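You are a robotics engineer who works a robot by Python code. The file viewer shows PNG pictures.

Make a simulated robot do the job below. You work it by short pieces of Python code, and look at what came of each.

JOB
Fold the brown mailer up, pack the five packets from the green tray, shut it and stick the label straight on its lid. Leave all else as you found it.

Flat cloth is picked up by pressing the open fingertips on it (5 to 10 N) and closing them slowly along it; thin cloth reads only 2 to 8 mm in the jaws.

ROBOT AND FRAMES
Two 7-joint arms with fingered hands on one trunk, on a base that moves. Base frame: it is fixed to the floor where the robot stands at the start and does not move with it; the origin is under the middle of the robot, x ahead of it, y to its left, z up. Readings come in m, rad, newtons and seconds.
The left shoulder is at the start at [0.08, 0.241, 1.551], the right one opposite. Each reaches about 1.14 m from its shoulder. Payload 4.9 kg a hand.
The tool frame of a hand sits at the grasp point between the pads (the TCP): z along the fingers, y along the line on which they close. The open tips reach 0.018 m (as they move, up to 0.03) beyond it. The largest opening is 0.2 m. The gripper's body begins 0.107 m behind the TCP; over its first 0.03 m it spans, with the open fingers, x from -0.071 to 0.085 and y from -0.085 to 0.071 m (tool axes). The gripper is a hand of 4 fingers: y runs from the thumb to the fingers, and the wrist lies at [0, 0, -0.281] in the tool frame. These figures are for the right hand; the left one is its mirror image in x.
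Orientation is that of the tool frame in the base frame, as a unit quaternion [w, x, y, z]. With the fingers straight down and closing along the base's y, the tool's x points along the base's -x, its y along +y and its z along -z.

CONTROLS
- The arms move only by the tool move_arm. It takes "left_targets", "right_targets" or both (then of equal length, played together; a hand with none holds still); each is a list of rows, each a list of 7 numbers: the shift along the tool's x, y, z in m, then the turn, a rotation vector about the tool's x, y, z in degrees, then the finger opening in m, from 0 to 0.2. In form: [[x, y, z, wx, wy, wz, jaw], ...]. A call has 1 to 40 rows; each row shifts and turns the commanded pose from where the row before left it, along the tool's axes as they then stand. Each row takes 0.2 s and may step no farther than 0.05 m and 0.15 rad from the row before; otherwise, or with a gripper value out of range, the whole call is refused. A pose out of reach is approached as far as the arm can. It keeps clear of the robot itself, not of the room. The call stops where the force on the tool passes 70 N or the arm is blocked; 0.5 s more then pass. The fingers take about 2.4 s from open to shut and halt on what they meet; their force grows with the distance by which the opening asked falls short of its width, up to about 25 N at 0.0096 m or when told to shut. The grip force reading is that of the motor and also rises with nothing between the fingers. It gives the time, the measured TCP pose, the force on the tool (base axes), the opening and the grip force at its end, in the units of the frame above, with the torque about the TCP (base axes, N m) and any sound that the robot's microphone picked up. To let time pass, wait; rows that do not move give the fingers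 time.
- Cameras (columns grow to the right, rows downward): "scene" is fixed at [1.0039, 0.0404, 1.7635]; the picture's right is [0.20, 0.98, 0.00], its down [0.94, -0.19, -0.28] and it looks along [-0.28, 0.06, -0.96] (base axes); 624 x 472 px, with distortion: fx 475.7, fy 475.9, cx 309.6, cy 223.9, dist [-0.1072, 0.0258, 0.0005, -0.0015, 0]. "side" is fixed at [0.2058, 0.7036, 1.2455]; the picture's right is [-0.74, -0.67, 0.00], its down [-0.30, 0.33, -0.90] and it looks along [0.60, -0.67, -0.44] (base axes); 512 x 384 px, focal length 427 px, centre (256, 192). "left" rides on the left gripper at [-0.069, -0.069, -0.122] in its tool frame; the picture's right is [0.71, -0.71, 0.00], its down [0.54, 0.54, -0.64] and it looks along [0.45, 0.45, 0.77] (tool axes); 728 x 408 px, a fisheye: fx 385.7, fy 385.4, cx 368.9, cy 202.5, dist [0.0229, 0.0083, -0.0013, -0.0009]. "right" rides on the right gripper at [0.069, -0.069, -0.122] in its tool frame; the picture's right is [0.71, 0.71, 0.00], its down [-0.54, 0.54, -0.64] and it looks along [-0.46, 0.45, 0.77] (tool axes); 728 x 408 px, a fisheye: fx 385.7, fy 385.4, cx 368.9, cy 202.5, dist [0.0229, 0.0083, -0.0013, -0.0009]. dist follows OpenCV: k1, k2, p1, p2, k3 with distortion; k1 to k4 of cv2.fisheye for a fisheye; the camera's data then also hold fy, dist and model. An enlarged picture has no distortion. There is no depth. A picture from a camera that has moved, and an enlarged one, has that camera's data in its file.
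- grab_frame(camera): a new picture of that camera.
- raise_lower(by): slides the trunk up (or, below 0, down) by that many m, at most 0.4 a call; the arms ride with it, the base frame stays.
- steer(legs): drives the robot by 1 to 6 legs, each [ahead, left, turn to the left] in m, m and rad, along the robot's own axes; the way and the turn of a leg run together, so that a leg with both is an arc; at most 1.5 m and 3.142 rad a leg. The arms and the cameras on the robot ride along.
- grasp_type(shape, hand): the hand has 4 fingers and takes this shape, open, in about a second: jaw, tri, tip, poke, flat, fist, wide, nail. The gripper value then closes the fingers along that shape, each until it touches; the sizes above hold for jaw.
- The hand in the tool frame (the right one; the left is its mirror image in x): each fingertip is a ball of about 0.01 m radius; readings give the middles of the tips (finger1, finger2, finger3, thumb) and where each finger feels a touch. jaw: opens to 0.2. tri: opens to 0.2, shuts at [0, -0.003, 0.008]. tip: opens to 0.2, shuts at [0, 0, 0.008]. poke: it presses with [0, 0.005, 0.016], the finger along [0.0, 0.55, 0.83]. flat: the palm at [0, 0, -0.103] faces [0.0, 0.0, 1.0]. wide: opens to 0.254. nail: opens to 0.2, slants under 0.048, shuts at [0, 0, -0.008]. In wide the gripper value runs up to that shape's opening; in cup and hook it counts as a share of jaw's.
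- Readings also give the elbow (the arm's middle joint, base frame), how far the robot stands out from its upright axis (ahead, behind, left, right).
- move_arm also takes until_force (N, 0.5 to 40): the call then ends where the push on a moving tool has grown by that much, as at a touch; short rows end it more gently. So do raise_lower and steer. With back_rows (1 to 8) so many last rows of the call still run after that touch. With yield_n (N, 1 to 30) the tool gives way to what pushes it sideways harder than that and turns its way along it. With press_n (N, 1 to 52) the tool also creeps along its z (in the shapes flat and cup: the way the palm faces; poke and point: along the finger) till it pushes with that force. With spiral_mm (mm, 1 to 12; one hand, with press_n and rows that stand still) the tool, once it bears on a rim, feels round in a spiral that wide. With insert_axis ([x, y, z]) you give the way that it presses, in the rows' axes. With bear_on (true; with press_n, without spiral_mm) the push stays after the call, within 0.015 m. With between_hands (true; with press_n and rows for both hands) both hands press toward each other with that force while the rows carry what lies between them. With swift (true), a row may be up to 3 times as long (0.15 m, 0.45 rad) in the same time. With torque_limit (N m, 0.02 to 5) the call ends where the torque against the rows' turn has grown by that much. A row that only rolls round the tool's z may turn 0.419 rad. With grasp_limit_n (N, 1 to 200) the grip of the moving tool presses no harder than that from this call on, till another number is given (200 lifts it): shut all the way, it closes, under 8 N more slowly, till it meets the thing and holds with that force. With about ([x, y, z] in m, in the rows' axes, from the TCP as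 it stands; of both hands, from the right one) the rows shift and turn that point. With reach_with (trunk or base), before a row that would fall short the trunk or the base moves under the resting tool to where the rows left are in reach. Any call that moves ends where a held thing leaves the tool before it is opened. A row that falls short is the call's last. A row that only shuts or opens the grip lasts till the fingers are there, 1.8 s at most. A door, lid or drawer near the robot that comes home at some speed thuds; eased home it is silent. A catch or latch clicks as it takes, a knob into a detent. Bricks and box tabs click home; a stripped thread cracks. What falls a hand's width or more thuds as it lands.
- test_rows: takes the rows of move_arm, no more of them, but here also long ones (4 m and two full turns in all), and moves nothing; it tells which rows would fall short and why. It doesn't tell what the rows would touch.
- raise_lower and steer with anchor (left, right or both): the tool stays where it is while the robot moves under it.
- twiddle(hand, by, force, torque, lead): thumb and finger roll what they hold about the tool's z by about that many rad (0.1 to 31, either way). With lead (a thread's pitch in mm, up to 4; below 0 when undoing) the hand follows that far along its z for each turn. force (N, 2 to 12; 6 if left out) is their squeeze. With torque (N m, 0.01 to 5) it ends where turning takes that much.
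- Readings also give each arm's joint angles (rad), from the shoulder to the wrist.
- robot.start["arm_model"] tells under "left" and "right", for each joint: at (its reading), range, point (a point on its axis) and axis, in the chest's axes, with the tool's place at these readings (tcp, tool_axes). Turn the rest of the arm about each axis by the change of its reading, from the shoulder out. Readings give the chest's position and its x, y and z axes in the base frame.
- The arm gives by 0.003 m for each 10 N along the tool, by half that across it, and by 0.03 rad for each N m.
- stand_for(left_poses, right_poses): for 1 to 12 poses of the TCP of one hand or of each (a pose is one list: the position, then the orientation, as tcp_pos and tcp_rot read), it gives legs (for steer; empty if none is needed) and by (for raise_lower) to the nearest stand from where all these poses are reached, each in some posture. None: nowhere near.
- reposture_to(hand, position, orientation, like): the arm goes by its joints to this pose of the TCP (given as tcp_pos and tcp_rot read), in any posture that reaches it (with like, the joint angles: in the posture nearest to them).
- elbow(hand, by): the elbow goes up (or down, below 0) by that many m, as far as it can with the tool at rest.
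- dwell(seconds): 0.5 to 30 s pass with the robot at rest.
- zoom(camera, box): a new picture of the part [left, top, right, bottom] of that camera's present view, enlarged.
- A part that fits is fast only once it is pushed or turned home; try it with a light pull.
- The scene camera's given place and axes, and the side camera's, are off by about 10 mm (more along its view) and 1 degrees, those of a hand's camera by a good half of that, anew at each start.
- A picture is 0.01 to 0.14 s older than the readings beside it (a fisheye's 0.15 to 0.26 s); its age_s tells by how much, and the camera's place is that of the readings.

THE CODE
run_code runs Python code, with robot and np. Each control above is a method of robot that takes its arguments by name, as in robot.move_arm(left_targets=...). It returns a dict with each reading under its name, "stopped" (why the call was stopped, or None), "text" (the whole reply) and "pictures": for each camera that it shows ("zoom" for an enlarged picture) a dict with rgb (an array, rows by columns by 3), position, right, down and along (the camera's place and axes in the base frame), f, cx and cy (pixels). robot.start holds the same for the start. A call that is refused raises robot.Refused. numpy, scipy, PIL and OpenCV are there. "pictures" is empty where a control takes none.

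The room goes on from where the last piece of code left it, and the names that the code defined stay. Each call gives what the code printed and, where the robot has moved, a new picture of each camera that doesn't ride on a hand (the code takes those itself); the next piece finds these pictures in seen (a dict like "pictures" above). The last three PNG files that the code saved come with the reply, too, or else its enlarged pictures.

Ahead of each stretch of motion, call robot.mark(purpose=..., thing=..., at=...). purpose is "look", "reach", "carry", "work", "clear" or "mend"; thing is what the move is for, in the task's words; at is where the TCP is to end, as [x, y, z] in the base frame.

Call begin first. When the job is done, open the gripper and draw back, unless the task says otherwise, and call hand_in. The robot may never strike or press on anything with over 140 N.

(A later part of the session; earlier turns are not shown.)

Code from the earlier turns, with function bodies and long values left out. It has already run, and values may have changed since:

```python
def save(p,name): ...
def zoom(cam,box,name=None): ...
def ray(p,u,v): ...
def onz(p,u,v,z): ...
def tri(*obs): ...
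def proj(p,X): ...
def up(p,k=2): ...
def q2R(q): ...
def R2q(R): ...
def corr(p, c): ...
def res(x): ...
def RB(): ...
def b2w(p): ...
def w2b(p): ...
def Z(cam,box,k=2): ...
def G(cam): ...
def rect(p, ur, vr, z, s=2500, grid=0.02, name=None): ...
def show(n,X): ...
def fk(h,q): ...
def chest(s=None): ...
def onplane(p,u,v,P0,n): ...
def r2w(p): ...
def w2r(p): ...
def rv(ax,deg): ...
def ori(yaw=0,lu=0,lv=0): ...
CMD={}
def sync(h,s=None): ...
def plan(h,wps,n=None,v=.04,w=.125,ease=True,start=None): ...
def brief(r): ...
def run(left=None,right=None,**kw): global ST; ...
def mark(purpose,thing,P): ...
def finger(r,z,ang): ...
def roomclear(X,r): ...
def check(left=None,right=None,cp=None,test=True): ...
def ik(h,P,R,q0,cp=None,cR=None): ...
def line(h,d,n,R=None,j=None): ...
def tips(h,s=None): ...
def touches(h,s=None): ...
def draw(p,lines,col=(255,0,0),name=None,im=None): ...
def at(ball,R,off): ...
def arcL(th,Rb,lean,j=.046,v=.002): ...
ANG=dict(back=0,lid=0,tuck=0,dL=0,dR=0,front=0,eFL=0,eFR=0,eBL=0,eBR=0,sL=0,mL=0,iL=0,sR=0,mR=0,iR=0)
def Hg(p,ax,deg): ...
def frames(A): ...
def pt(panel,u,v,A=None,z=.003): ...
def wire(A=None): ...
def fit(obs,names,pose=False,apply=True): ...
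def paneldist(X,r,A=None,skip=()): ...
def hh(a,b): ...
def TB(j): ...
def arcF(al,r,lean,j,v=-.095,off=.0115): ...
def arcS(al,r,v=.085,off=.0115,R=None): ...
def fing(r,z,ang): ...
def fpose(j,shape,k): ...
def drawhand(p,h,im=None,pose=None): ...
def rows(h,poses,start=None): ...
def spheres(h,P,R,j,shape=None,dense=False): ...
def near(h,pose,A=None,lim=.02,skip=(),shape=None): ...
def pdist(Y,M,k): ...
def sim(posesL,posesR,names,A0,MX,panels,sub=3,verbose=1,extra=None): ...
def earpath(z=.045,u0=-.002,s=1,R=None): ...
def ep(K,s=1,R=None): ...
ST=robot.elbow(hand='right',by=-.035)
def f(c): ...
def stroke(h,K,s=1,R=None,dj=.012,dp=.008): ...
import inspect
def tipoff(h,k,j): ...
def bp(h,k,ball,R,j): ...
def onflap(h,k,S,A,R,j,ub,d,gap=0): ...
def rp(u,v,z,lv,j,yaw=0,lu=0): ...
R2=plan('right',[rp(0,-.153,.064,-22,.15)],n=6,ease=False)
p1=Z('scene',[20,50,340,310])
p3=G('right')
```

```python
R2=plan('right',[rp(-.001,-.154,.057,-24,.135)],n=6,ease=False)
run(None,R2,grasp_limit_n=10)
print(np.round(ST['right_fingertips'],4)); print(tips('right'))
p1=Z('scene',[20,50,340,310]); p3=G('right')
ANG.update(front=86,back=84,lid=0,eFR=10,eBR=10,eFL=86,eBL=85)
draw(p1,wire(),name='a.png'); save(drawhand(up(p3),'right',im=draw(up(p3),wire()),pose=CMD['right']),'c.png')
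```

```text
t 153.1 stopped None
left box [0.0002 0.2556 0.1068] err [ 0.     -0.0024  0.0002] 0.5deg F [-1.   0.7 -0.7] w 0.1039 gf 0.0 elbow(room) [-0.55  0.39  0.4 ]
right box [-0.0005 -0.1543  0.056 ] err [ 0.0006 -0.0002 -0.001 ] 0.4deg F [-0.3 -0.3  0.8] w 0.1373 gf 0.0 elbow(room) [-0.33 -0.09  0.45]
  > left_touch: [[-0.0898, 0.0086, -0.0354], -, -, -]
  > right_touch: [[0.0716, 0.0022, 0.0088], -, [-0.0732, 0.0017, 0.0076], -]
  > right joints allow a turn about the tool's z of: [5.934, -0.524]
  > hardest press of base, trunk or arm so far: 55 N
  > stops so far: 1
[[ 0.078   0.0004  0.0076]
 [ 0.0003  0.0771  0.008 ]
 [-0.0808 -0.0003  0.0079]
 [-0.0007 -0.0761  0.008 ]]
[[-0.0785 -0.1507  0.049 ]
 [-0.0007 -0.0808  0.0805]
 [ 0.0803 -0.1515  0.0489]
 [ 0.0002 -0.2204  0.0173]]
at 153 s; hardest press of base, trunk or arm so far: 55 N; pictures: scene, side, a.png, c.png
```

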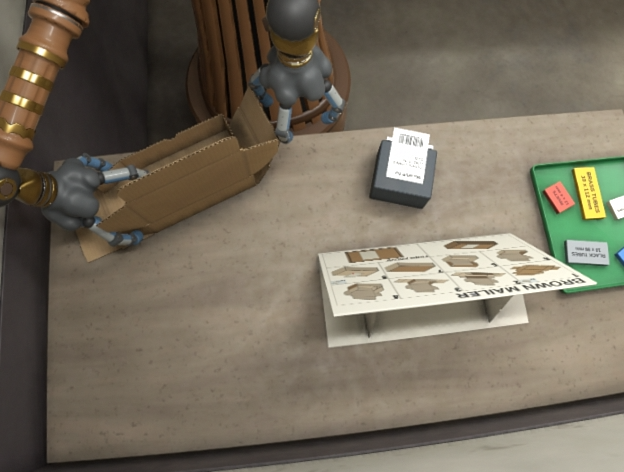

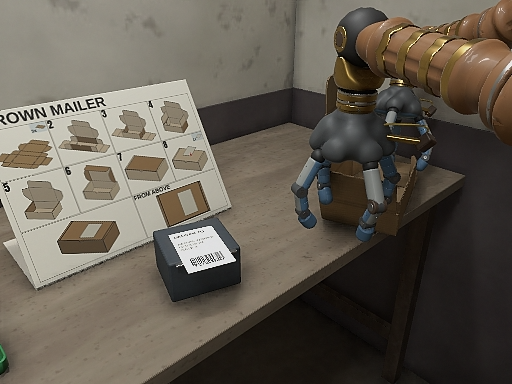

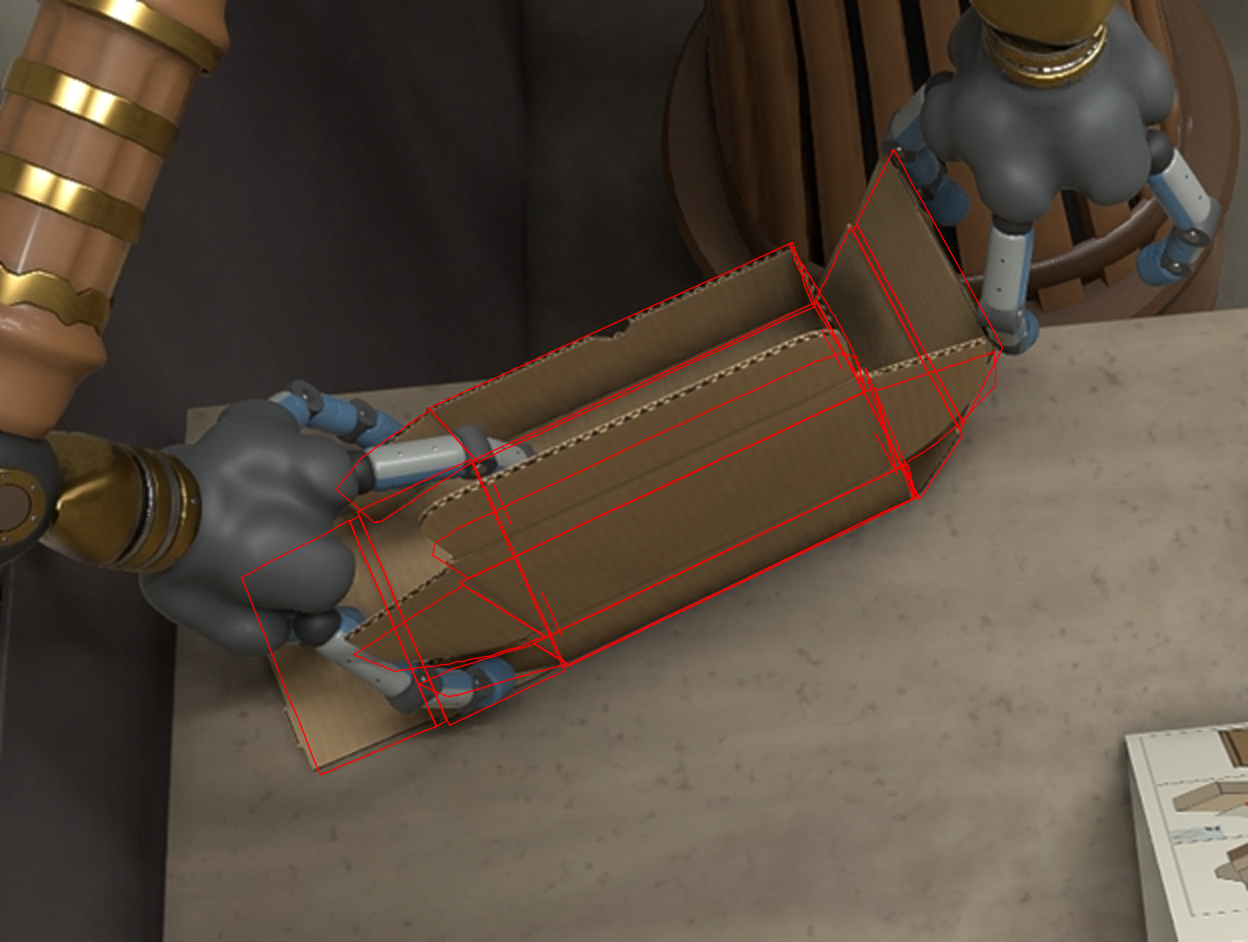

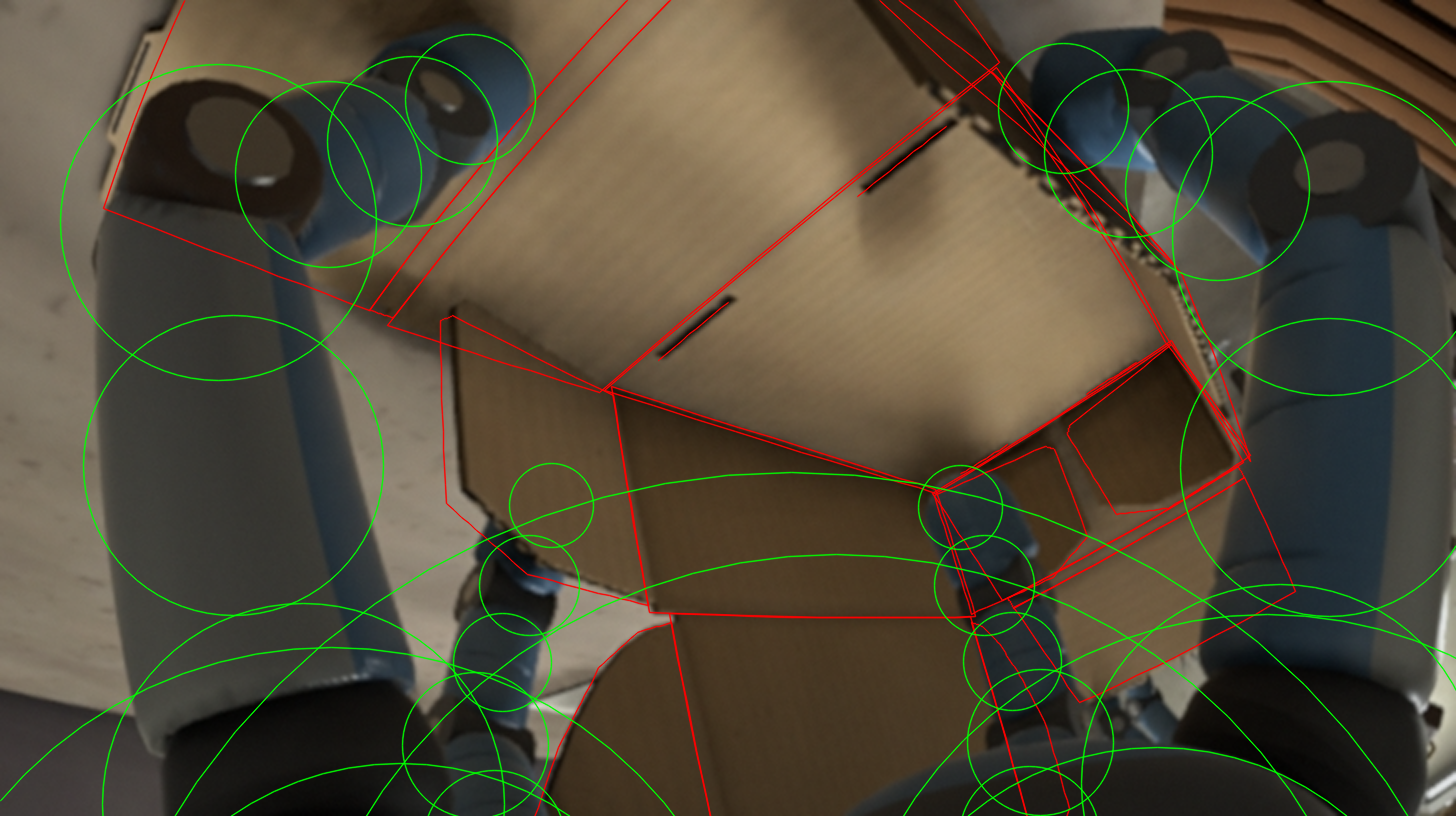

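```python
ANG.update(front=86,back=85,lid=3,eFR=16,eBR=14,eFL=88,eBL=88)
def pairpose(h,S,v,z,lean,j,yaw,u=-.003):
    "hand pose with the middle between the two inner fingertips at box (u,+-v,z); lean>0: wrist outward"
    s=1 if S=='L' else -1; R=ori(yaw,0,s*lean); T=[R@tipoff(h,k,j) for k in range(4)]
    T.sort(key=lambda t: s*(t@RB()[:,1])); return (b2w([u,s*v,z])-(T[0]+T[1])/2,R,j)
ROLL=[(.185,.117,5,.104),(.135,.135,10,.1),(.106,.136,14,.095),(.081,.123,17,.09),(.066,.103,18,.09),(.0595,.086,18,.09),(.058,.066,11,.09),(.060,.050,4,.09)]
WLr=[pairpose('left','L',*x,-135) for x in ROLL]
LR=plan('left',WLr,n=26,ease=False)
stopL=lambda F,B: .002*max(0,B['sL']-91)**2+.002*max(0,B['mL']-102)**2
o,MXs=sim(LR,[tuple(CMD['right'])],['sL','mL','iL'],ANG,dict(sL=100,mL=9,iL=7),['sL','mL','iL','dL','lid','back','front'],verbose=2,extra=stopL)
for i in range(0,26,3): print(i,near('left',LR[i],o[i],.012,skip=('iL',)),hh(LR[i],CMD['right']))
check(LR)
```

```text
0 {'sL': 63, 'mL': 2, 'iL': 2} ['iL:Lf1mid']
2 {'sL': 69, 'mL': 3, 'iL': 3} ['iL:Lf1m2']
4 {'sL': 66, 'mL': -2, 'iL': -2} ['iL:Lf2tip']
6 {'sL': 50, 'mL': 0, 'iL': 0} ['iL:Lf3tip']
8 {'sL': 57, 'mL': 1, 'iL': 1} ['iL:Lf3d2']
10 {'sL': 48, 'mL': 0, 'iL': 0} []
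12 {'sL': 48, 'mL': 0, 'iL': 0} []
14 {'sL': 48, 'mL': 0, 'iL': 0} []
16 {'sL': 48, 'mL': 0, 'iL': 0} []
18 {'sL': 48, 'mL': 0, 'iL': 0} []
20 {'sL': 48, 'mL': 0, 'iL': 0} []
22 {'sL': 48, 'mL': 0, 'iL': 0} []
24 {'sL': 48, 'mL': 0, 'iL': 0} []
25 {'sL': 48, 'mL': 0, 'iL': 0} []
0 {} 0.261
3 {} 0.239
6 {} 0.215
9 {} 0.187
12 {} 0.159
15 {} 0.134
18 {'eBL': (0.001, 'f3tip'), 'eFL': (0.002, 'thtip')} 0.122
21 {'eBL': (0.002, 'f3tip'), 'eFL': (0.002, 'thtip'), 'sL': (0.011, 'f3tip')} 0.121
24 {'eBL': (0.004, 'f3tip'), 'eFL': (0.005, 'thtip'), 'sL': (0.006, 'f3tip')} 0.116
rows 26 {('left', 'table'): (0.034, 25), ('right', 'table'): (0.007, 0), 'hands': (0.114, 25)}
  q end {'left': array([-0.68,  0.27, -0.01,  1.17,  0.04, -1.38,  0.17]), 'right': array([ 0.43,  0.38,  0.  ,  0.95,  0.32, -1.61, -2.3 ])}
  test: every row is in reach
left fingertips at the last pose, as now bent (base frame): [[0.526, -0.077, 0.831], [0.611, -0.054, 0.831], [0.588, 0.031, 0.825], [0.503, 0.007, 0.825]]
at 154 s; hardest press of base, trunk or arm so far: 55 N; pictures: scene, side
```

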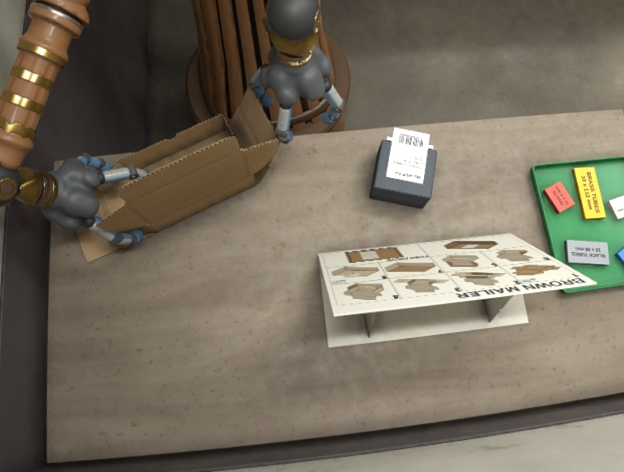

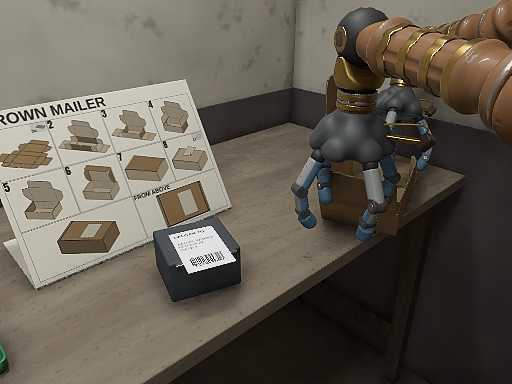

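```python
src=inspect.getsource(sim).replace('(a-7,a+7)','(a-BND,a+BND)').replace("/.004))","/STP))")
BND=2.;STP=.0015
exec(src)
o,MXs=sim(LR,[tuple(CMD['right'])],['sL','mL','iL'],ANG,dict(sL=100,mL=9,iL=7),['sL','mL','iL'],verbose=2,extra=stopL)
for i in range(0,26,3): print(i,near('left',LR[i],o[i],.012,skip=('iL',)))
```

```text
0 {'sL': 63, 'mL': 2, 'iL': 2} ['iL:Lf1mid']
2 {'sL': 69, 'mL': 3, 'iL': 3} ['iL:Lf1m2']
4 {'sL': 74, 'mL': 4, 'iL': 4} ['iL:Lf1dip']
6 {'sL': 80, 'mL': 5, 'iL': 5} ['iL:Lf1dip']
8 {'sL': 88, 'mL': 5, 'iL': 5} ['iL:Lf1tip']
10 {'sL': 91, 'mL': 12, 'iL': 10} ['iL:Lf1tip']
12 {'sL': 91, 'mL': 28, 'iL': 12} ['iL:Lf1tip']
14 {'sL': 91, 'mL': 46, 'iL': 13} ['iL:Lf1tip']
16 {'sL': 91, 'mL': 66, 'iL': 13} ['iL:Lf1tip']
18 {'sL': 91, 'mL': 84, 'iL': 13} ['iL:Lf1tip']
20 {'sL': 90, 'mL': 94, 'iL': 13} ['sL:Lf3tip', 'iL:Lf1tip']
22 {'sL': 88, 'mL': 102, 'iL': 14} ['sL:Lthtip', 'iL:Lf1tip']
24 {'sL': 86, 'mL': 99, 'iL': 26} ['sL:Lf3tip', 'iL:Lf2tip']
25 {'sL': 84, 'mL': 101, 'iL': 28} ['sL:Lf3tip', 'iL:Lf1tip']
0 {}
3 {}
6 {}
9 {}
12 {}
15 {}
18 {'eBL': (0.001, 'f3tip'), 'eFL': (0.002, 'thtip'), 'sL': (0.001, 'thtip'), 'mL': (0.007, 'f3d2')}
21 {'eBL': (0.002, 'f3tip'), 'eFL': (0.002, 'thtip'), 'sL': (-0.0, 'f3tip'), 'mL': (0.008, 'f3dip')}
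24 {'eBL': (0.004, 'f3tip'), 'eFL': (0.005, 'thtip'), 'sL': (-0.0, 'f3tip'), 'mL': (0.005, 'thdip')}
at 154 s; hardest press of base, trunk or arm so far: 55 N; pictures: none, as the robot has not moved
```

```python
LR=[(P_0,R_0,.09) for P_0,R_0,_ in LR]
Rp=line('right',[0,0,-.0055],4)
mark('work','left inner wall of the mailer',LR[19][0])
run(LR[:20],Rp)
print(tips('left')); print(tips('right'))
p1=Z('scene',[20,50,340,310]); p2=Z('side',[270,90,490,270]); p3=G('left'); p4=G('right')
ANG.update(o[19]); ANG.update(eFL=90,eBL=90)
draw(p2,wire(),name='a.png'); draw(up(p3),wire(),name='b.png'); draw(up(p4),wire(),name='c.png');
```

```text
t 158.2 stopped None
left box [-0.005   0.0971  0.076 ] err [-0.0017 -0.0016  0.002 ] 0.6deg F [ 0.4 -0.   2.8] w 0.0904 gf 0.0 elbow(room) [-0.48  0.38  0.42]
right box [-0.0009 -0.1546  0.0528] err [ 0.0003 -0.0006  0.0013] 0.7deg F [-1.3 -1.2  5.7] w 0.137 gf 0.0 elbow(room) [-0.33 -0.09  0.45]
  > left_touch: [[-0.0557, -0.0053, 0.0199], [0.0048, 0.0547, 0.0198], -, -]
  > right_touch: [[0.0701, 0.0028, 0.0104], -, [-0.0694, 0.0033, 0.0086], [0.0023, -0.0831, 0.0179]]
  > left joints allow a turn about the tool's z of: [4.538, -2.793]
  > right joints allow a turn about the tool's z of: [5.934, -0.524]
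  > hardest press of base, trunk or arm so far: 55 N
  > stops so far: 1
[[-0.0445  0.0563  0.0781]
 [ 0.0328  0.0566  0.0786]
 [ 0.0343  0.1322  0.0583]
 [-0.0428  0.1326  0.0588]]
[[-0.0786 -0.1507  0.0452]
 [-0.0011 -0.0807  0.076 ]
 [ 0.0758 -0.1516  0.0459]
 [-0.0013 -0.2217  0.0134]]
at 158 s; hardest press of base, trunk or arm so far: 55 N; pictures: scene, side, a.png, b.png, c.png
```

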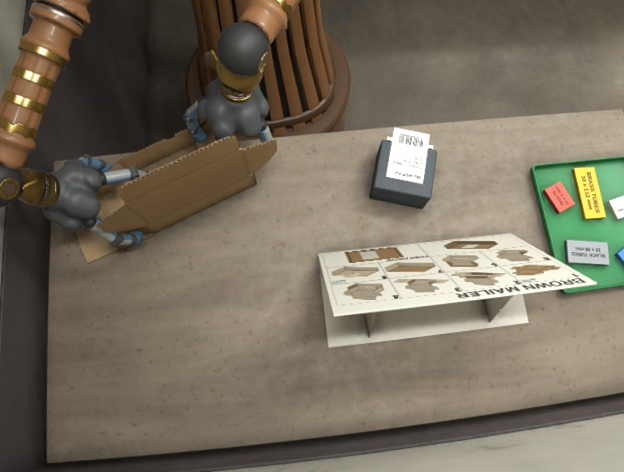

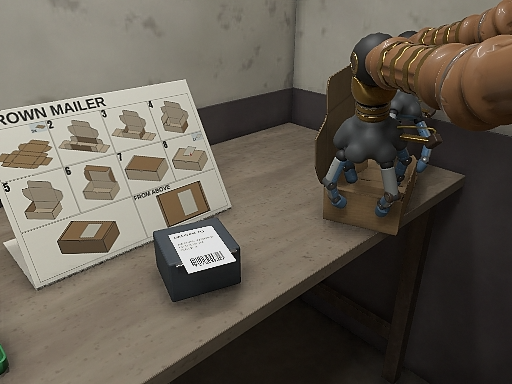

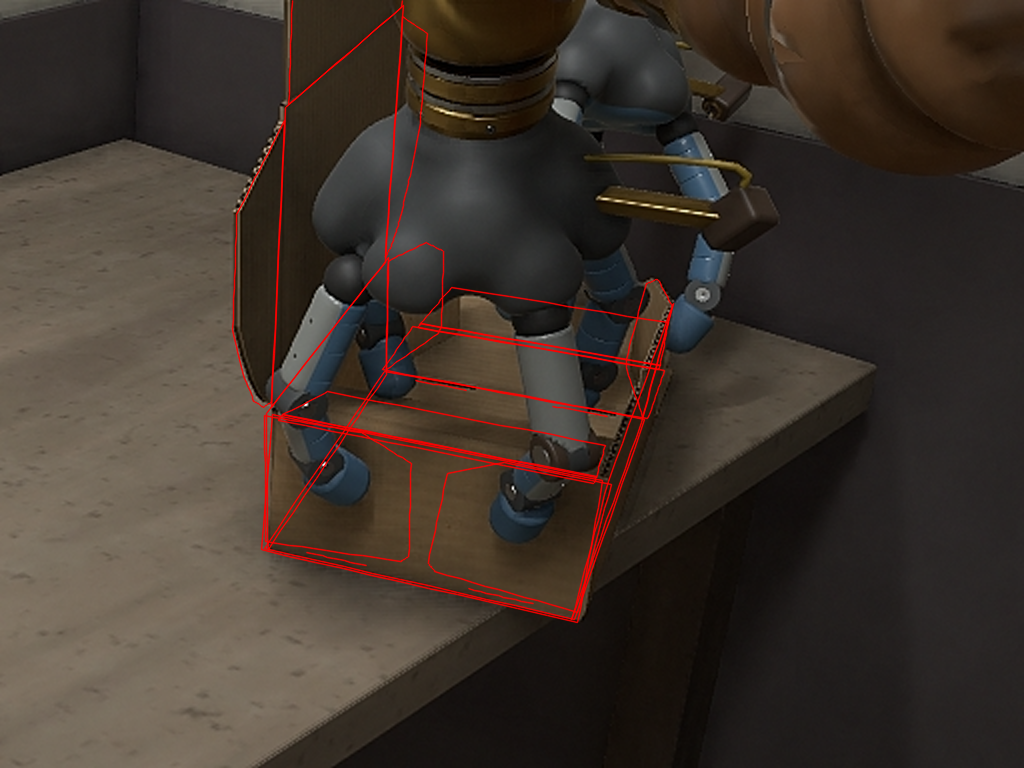

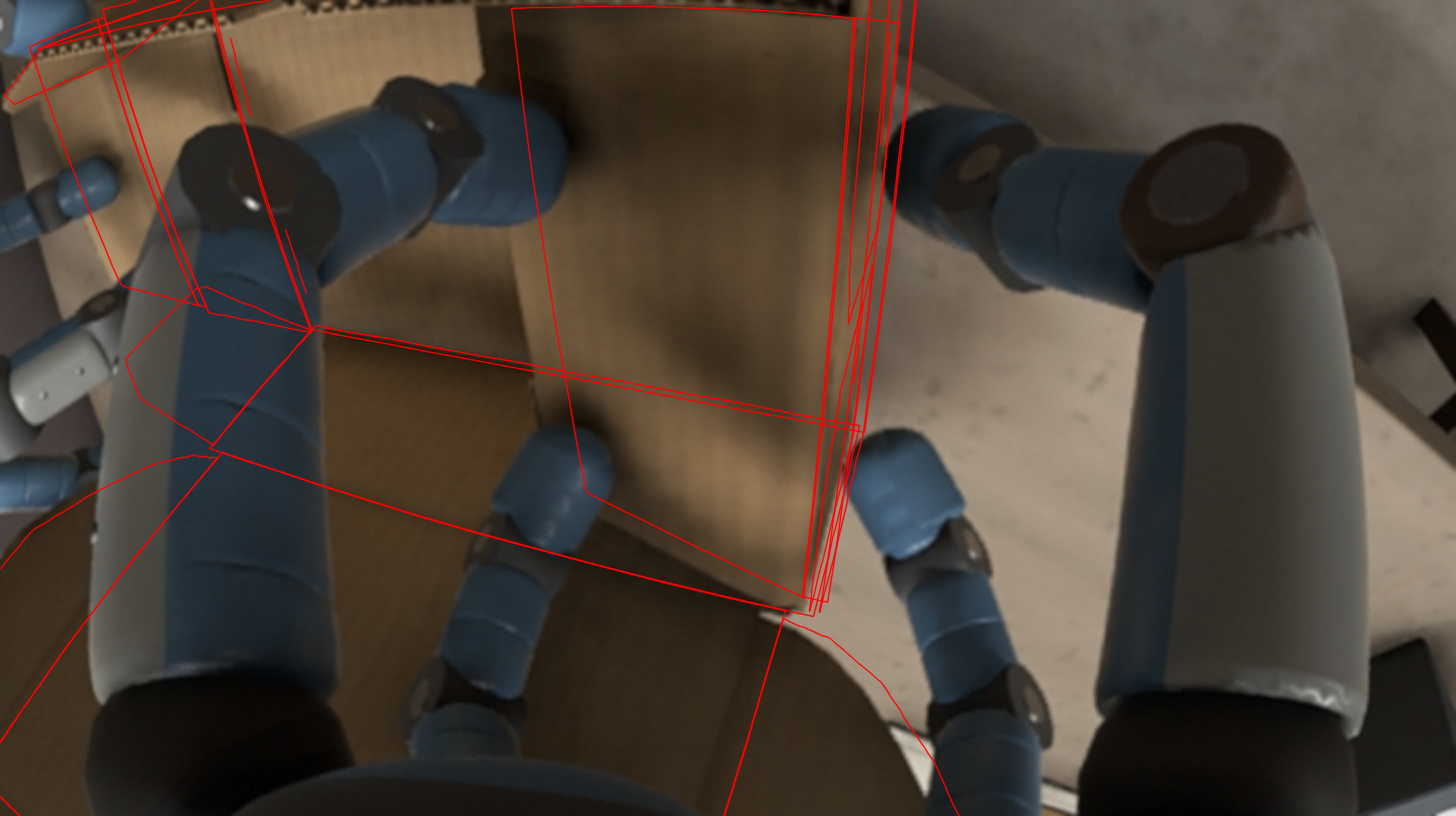

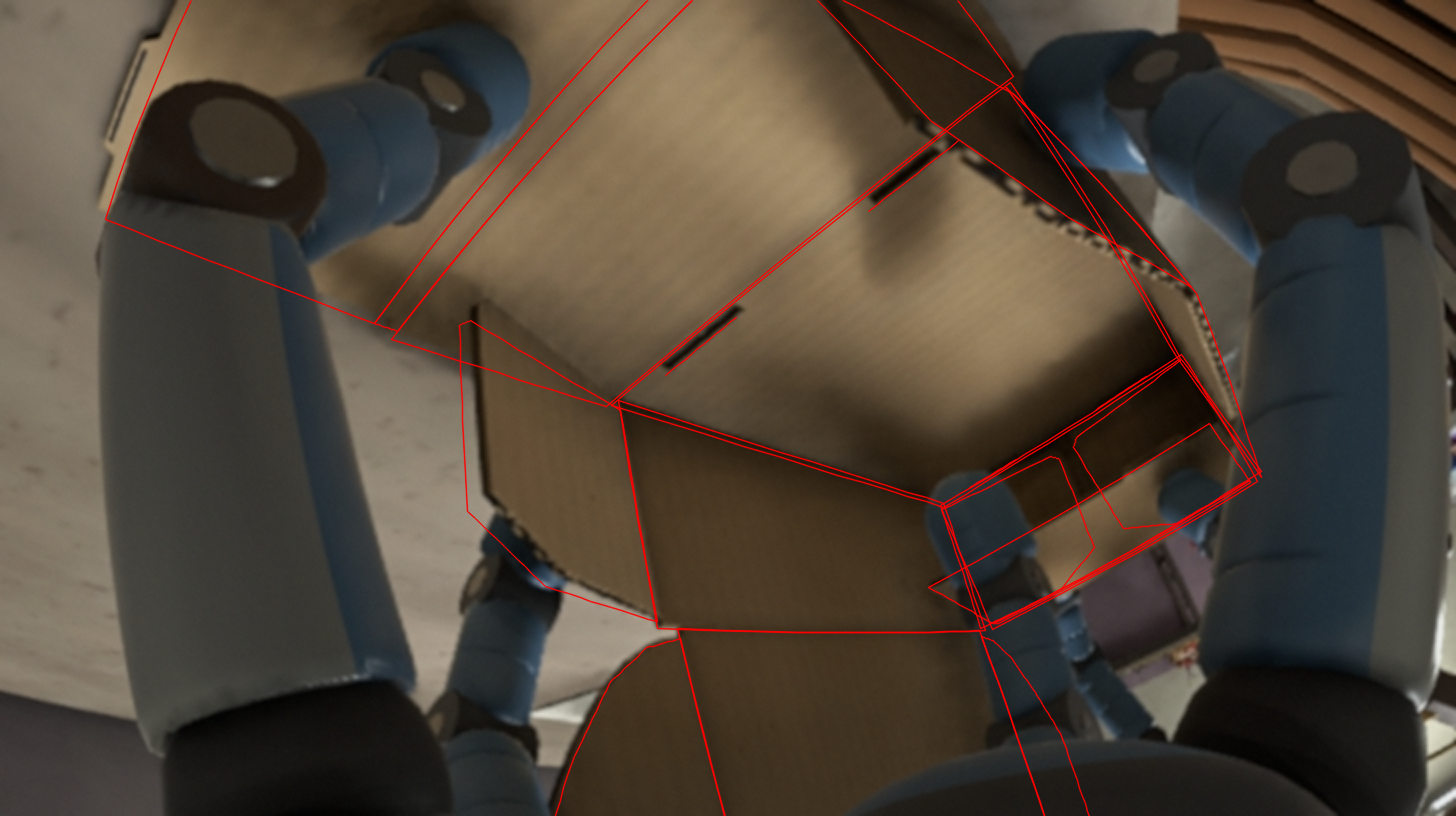

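```python
ROLL2=[(.058,.066,11,.09),(.059,.050,4,.09),(.071,.037,0,.07),(.085,.028,0,.05),(.099,.024,0,.03)]
W_=[pairpose('left','L',*x,-135) for x in ROLL2]
La=plan('left',W_[:2],n=5,ease=False); Lb=plan('left',W_[2:],n=11,ease=False,start=W_[1])
mark('work','left inner wall of the mailer',Lb[-1][0])
run(La+Lb,None,grasp_limit_n=12)
print(tips('left'))
p2=Z('side',[270,90,490,270]); p3=G('left'); p4=G('right')
ANG.update(sL=90,mL=90,iL=90)
draw(p2,wire(),name='a.png'); save(up(p3),'b.png'); save(Z('right',[480,150,660,330]),'c.png')
```

```text
t 161.9 stopped None
left box [-0.003   0.1149  0.0315] err [ 0.0005 -0.0017 -0.0005] 0.1deg F [-0.7 -3.1  0.7] w 0.0649 gf 9.5 elbow(room) [-0.42  0.36  0.44]
right box [ 0.0002 -0.1529  0.0523] err [0.0009 0.0014 0.0008] 0.2deg F [-0.7  0.9  4.4] w 0.1331 gf 0.9 elbow(room) [-0.33 -0.09  0.45]
  > left_touch: [[-0.0311, -0.0053, 0.0099], [0.0058, 0.0312, 0.0086], -, -]
  > right_touch: [[0.0709, 0.0021, 0.0097], -, [-0.0694, 0.0018, 0.0092], [0.0011, -0.0796, 0.0177]]
  > left joints allow a turn about the tool's z of: [3.84, -2.793]
  > hardest press of base, trunk or arm so far: 55 N
  > stops so far: 1
[[-0.0281  0.0892  0.0251]
 [ 0.0229  0.0886  0.0266]
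 [ 0.0208  0.1397  0.0262]
 [-0.0294  0.1419  0.0246]]
at 162 s; hardest press of base, trunk or arm so far: 55 N; pictures: scene, side, a.png, b.png, c.png
```

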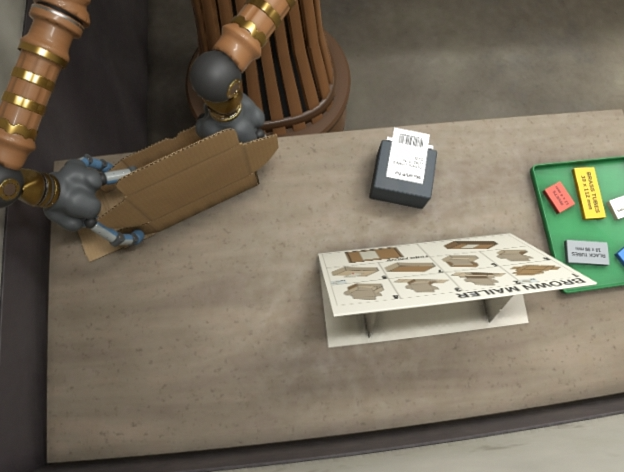

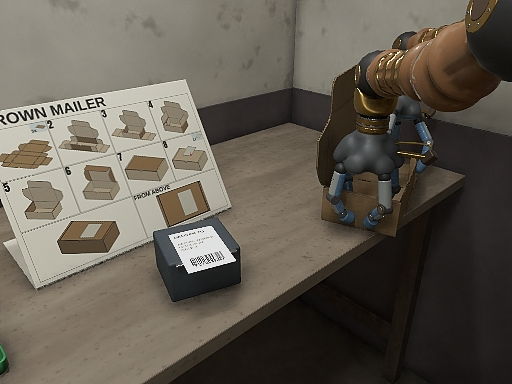

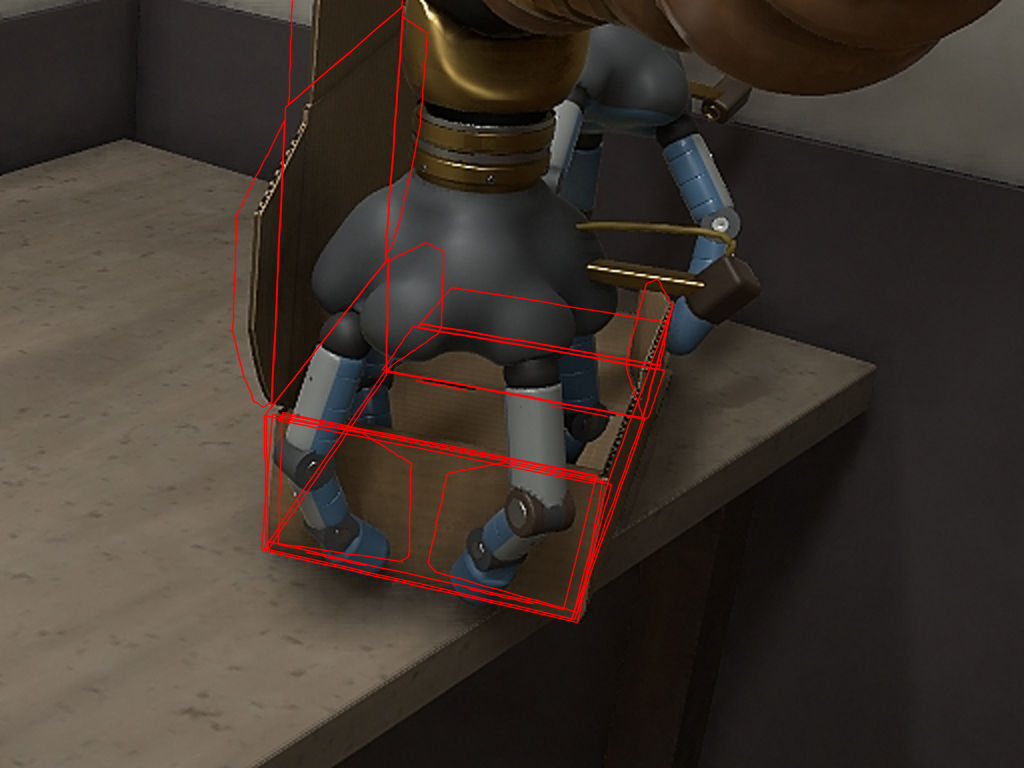

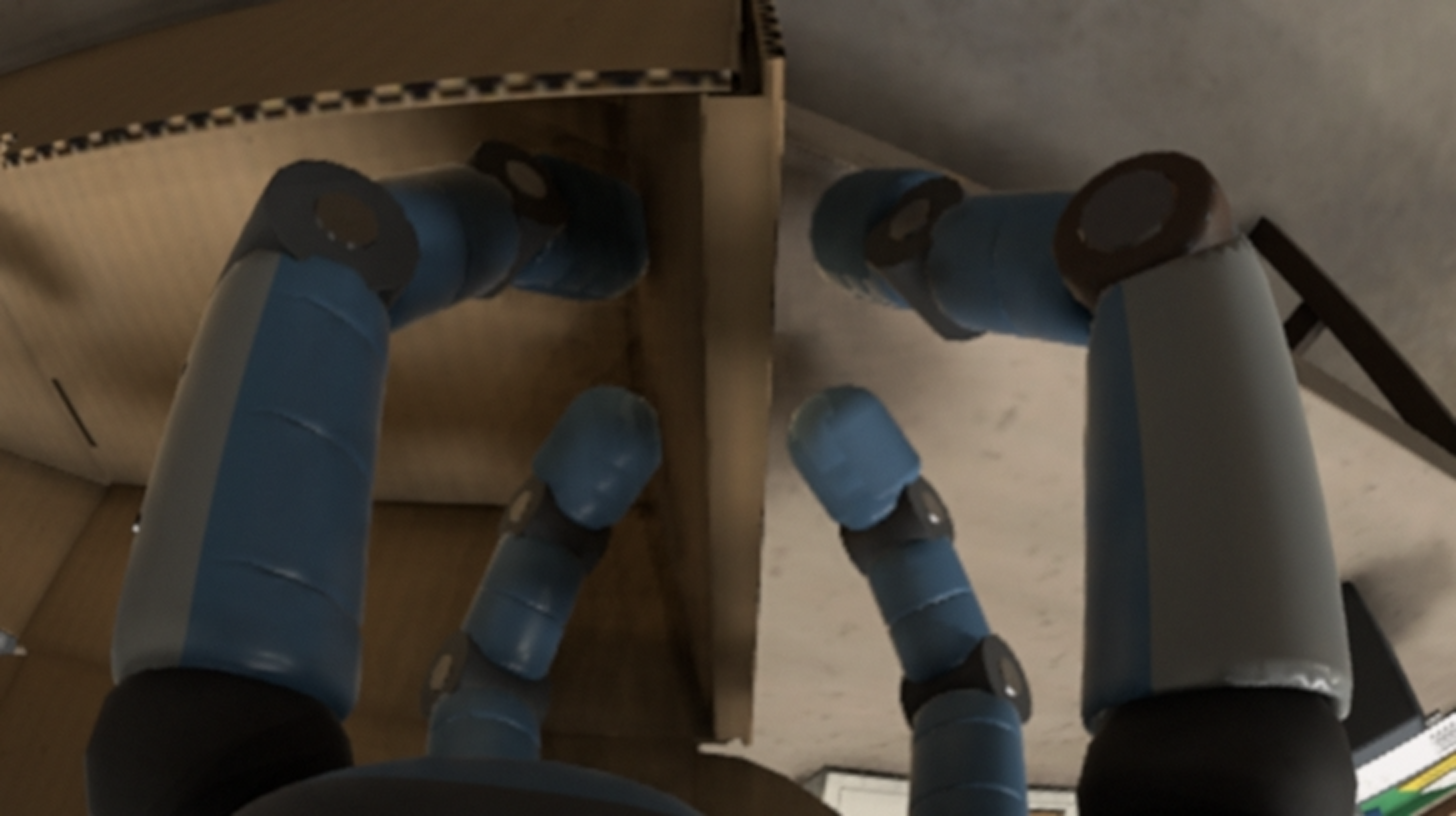

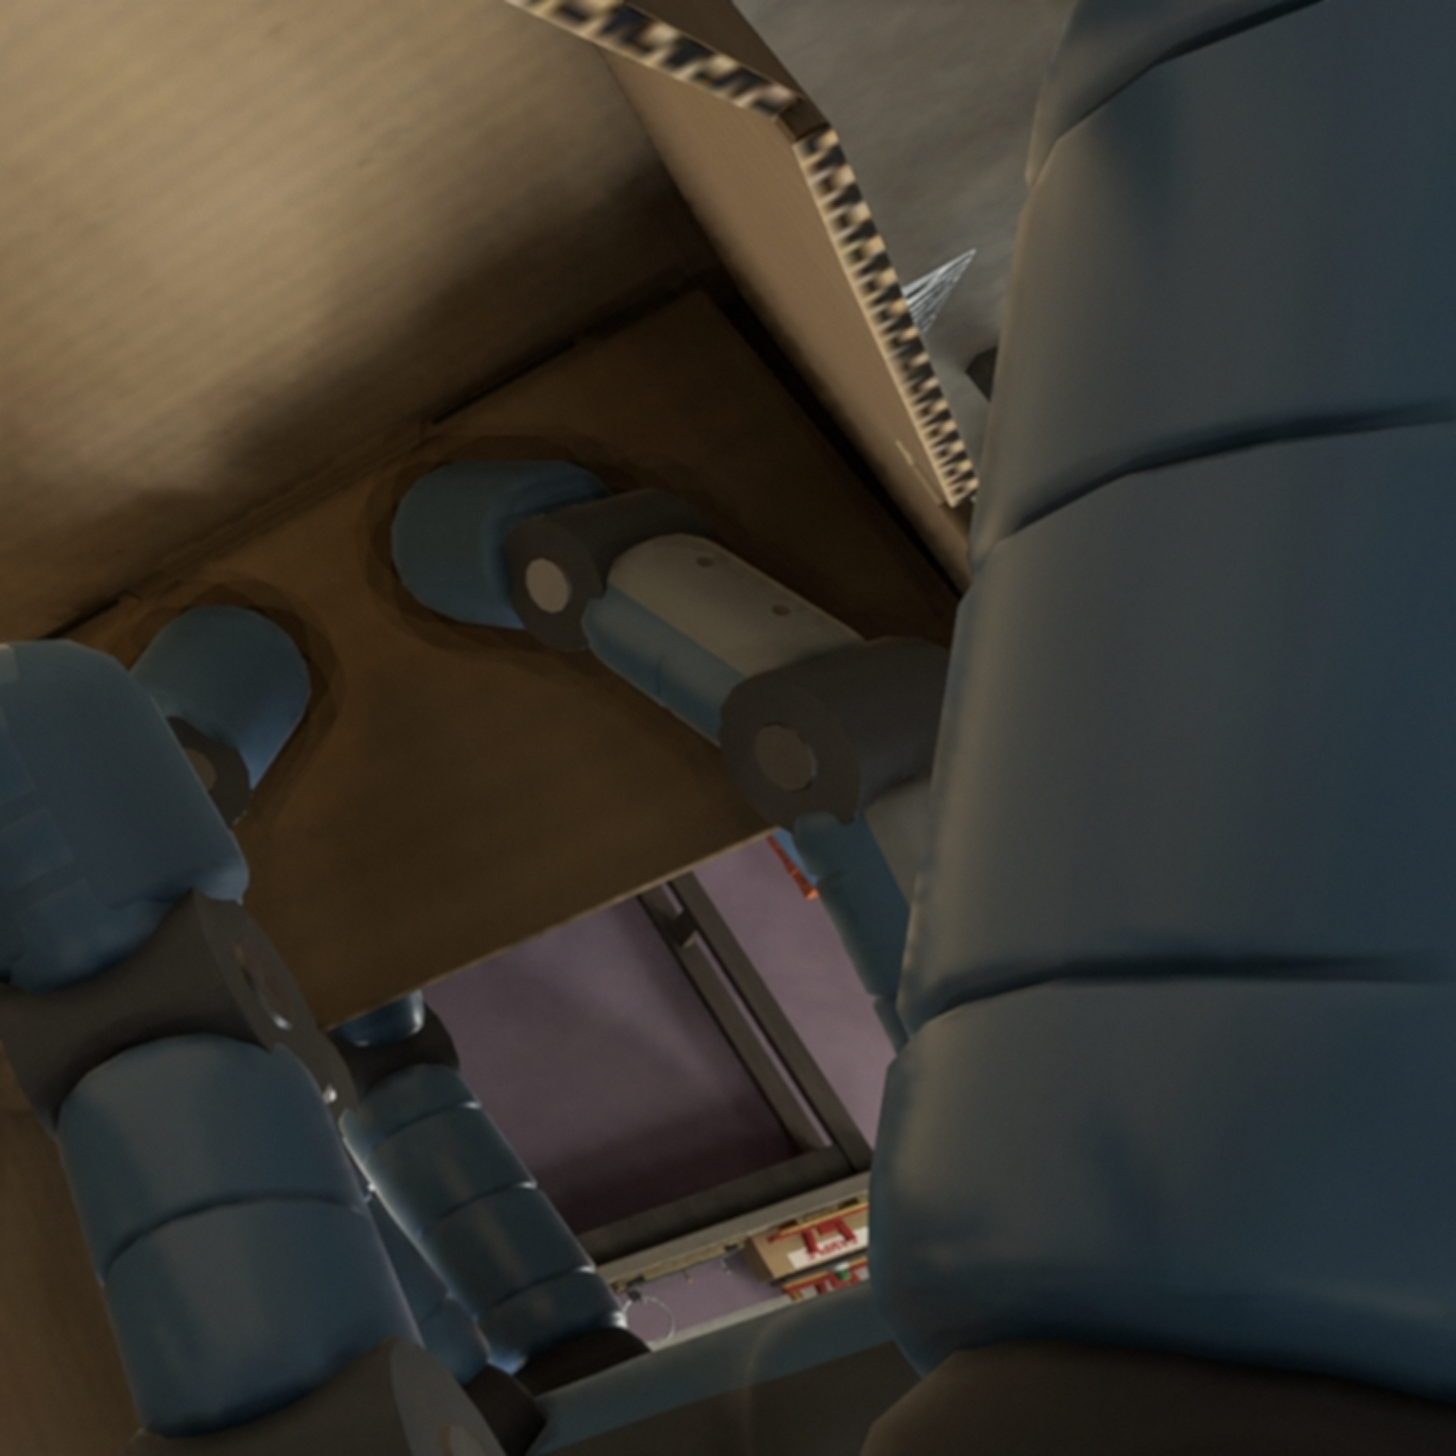

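```python
Lq=line('left',[0,.001,0],5,j=.01); Lq+=[Lq[-1]]*3
run(Lq,None,grasp_limit_n=200)
print(tips('left'))
p3=G('left')
save(up(p3),'b.png'); save(Z('right',[480,150,660,330]),'c.png')
```

```text
t 164.6 stopped None
left box [-0.0048  0.1172  0.0312] err [-0.0016 -0.001  -0.0008] 0.2deg F [-0.2  2.9 -0.2] w 0.0382 gf 24.6 elbow(room) [-0.42  0.36  0.44]
right box [ 0.0002 -0.1533  0.0524] err [0.001  0.001  0.0009] 0.3deg F [-0.1 -0.6  2.8] w 0.1332 gf 0.2 elbow(room) [-0.33 -0.09  0.46]
  > left_mean force: [-0.54, 2.22, 0.0]
  > left_touch: [[-0.0085, -0.0033, 0.0009], [0.0029, 0.0096, 0.0013], [0.0096, 0.0021, 0.0023], [-0.0057, -0.0131, 0.0014]]
  > right_mean force: [0.48, -0.77, 3.58]
  > right_touch: [[0.07, 0.0015, 0.0089], -, [-0.0692, 0.0014, 0.0091], [0.0022, -0.0808, 0.0184]]
  > left joints allow a turn about the tool's z of: [3.84, -2.793]
  > hardest press of base, trunk or arm so far: 55 N
  > stops so far: 1
[[-0.0139  0.1062  0.0306]
 [ 0.004   0.1064  0.0314]
 [ 0.0037  0.1299  0.0301]
 [-0.018   0.1305  0.0296]]
at 165 s; hardest press of base, trunk or arm so far: 55 N; pictures: scene, side, b.png, c.png
```

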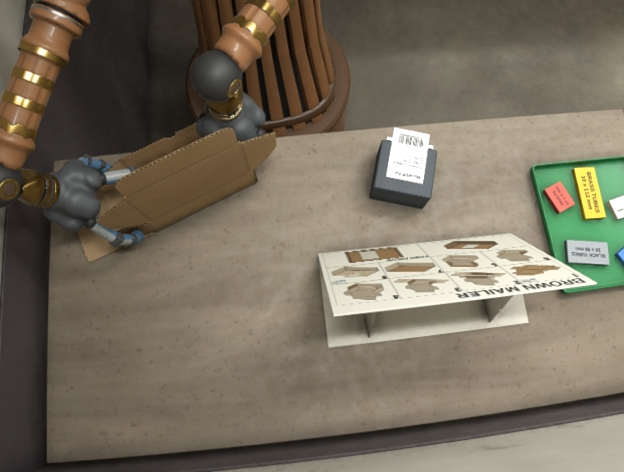

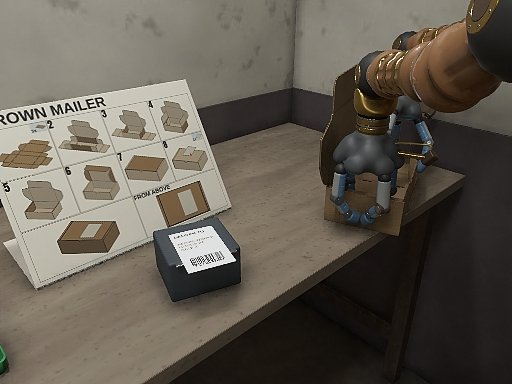

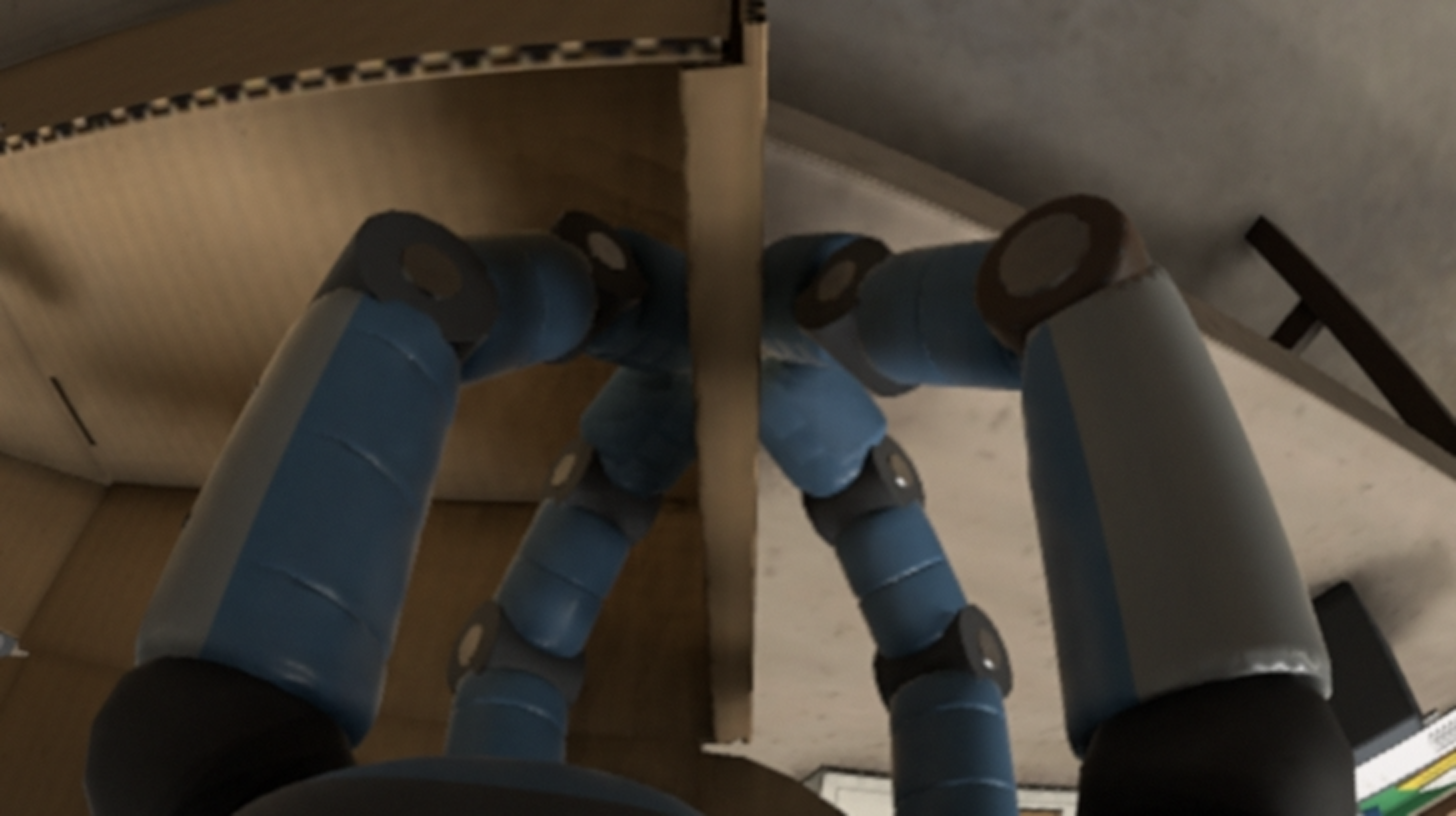

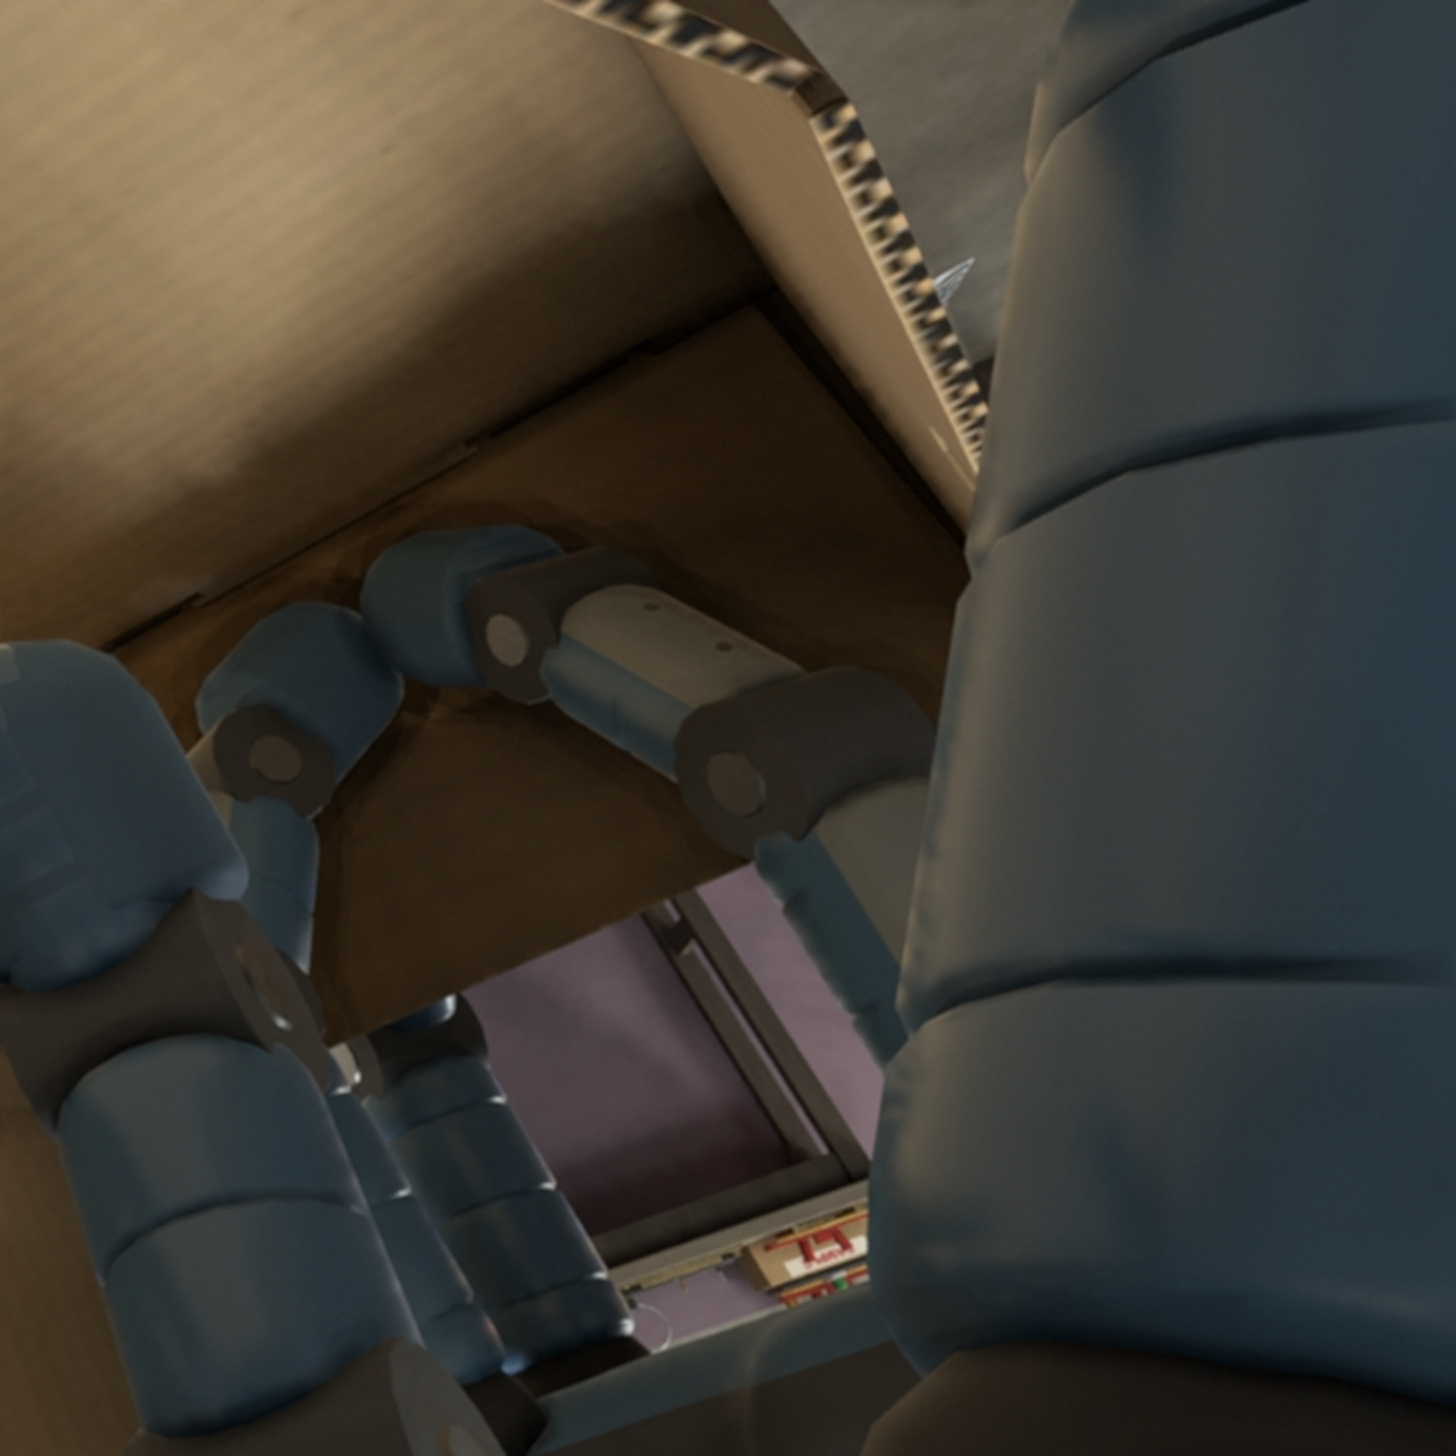

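```python
def bright(p,g=.55):
    im=p['rgb'] if isinstance(p,dict) else p; a=(im/255.)**g; lo,hi=np.percentile(a,[1,99.5]); return (np.clip((a-lo)/(hi-lo),0,1)*255).astype(np.uint8)
pz=Z('right',[485,175,590,240],1); save(bright(pz),'a.png'); print(pz['rgb'].shape)
p2=Z('side',[305,165,425,255]); save(draw(p2,wire()),'b.png')
```

```text
(728, 728, 3)
at 165 s; hardest press of base, trunk or arm so far: 55 N; pictures: a.png, b.png
```

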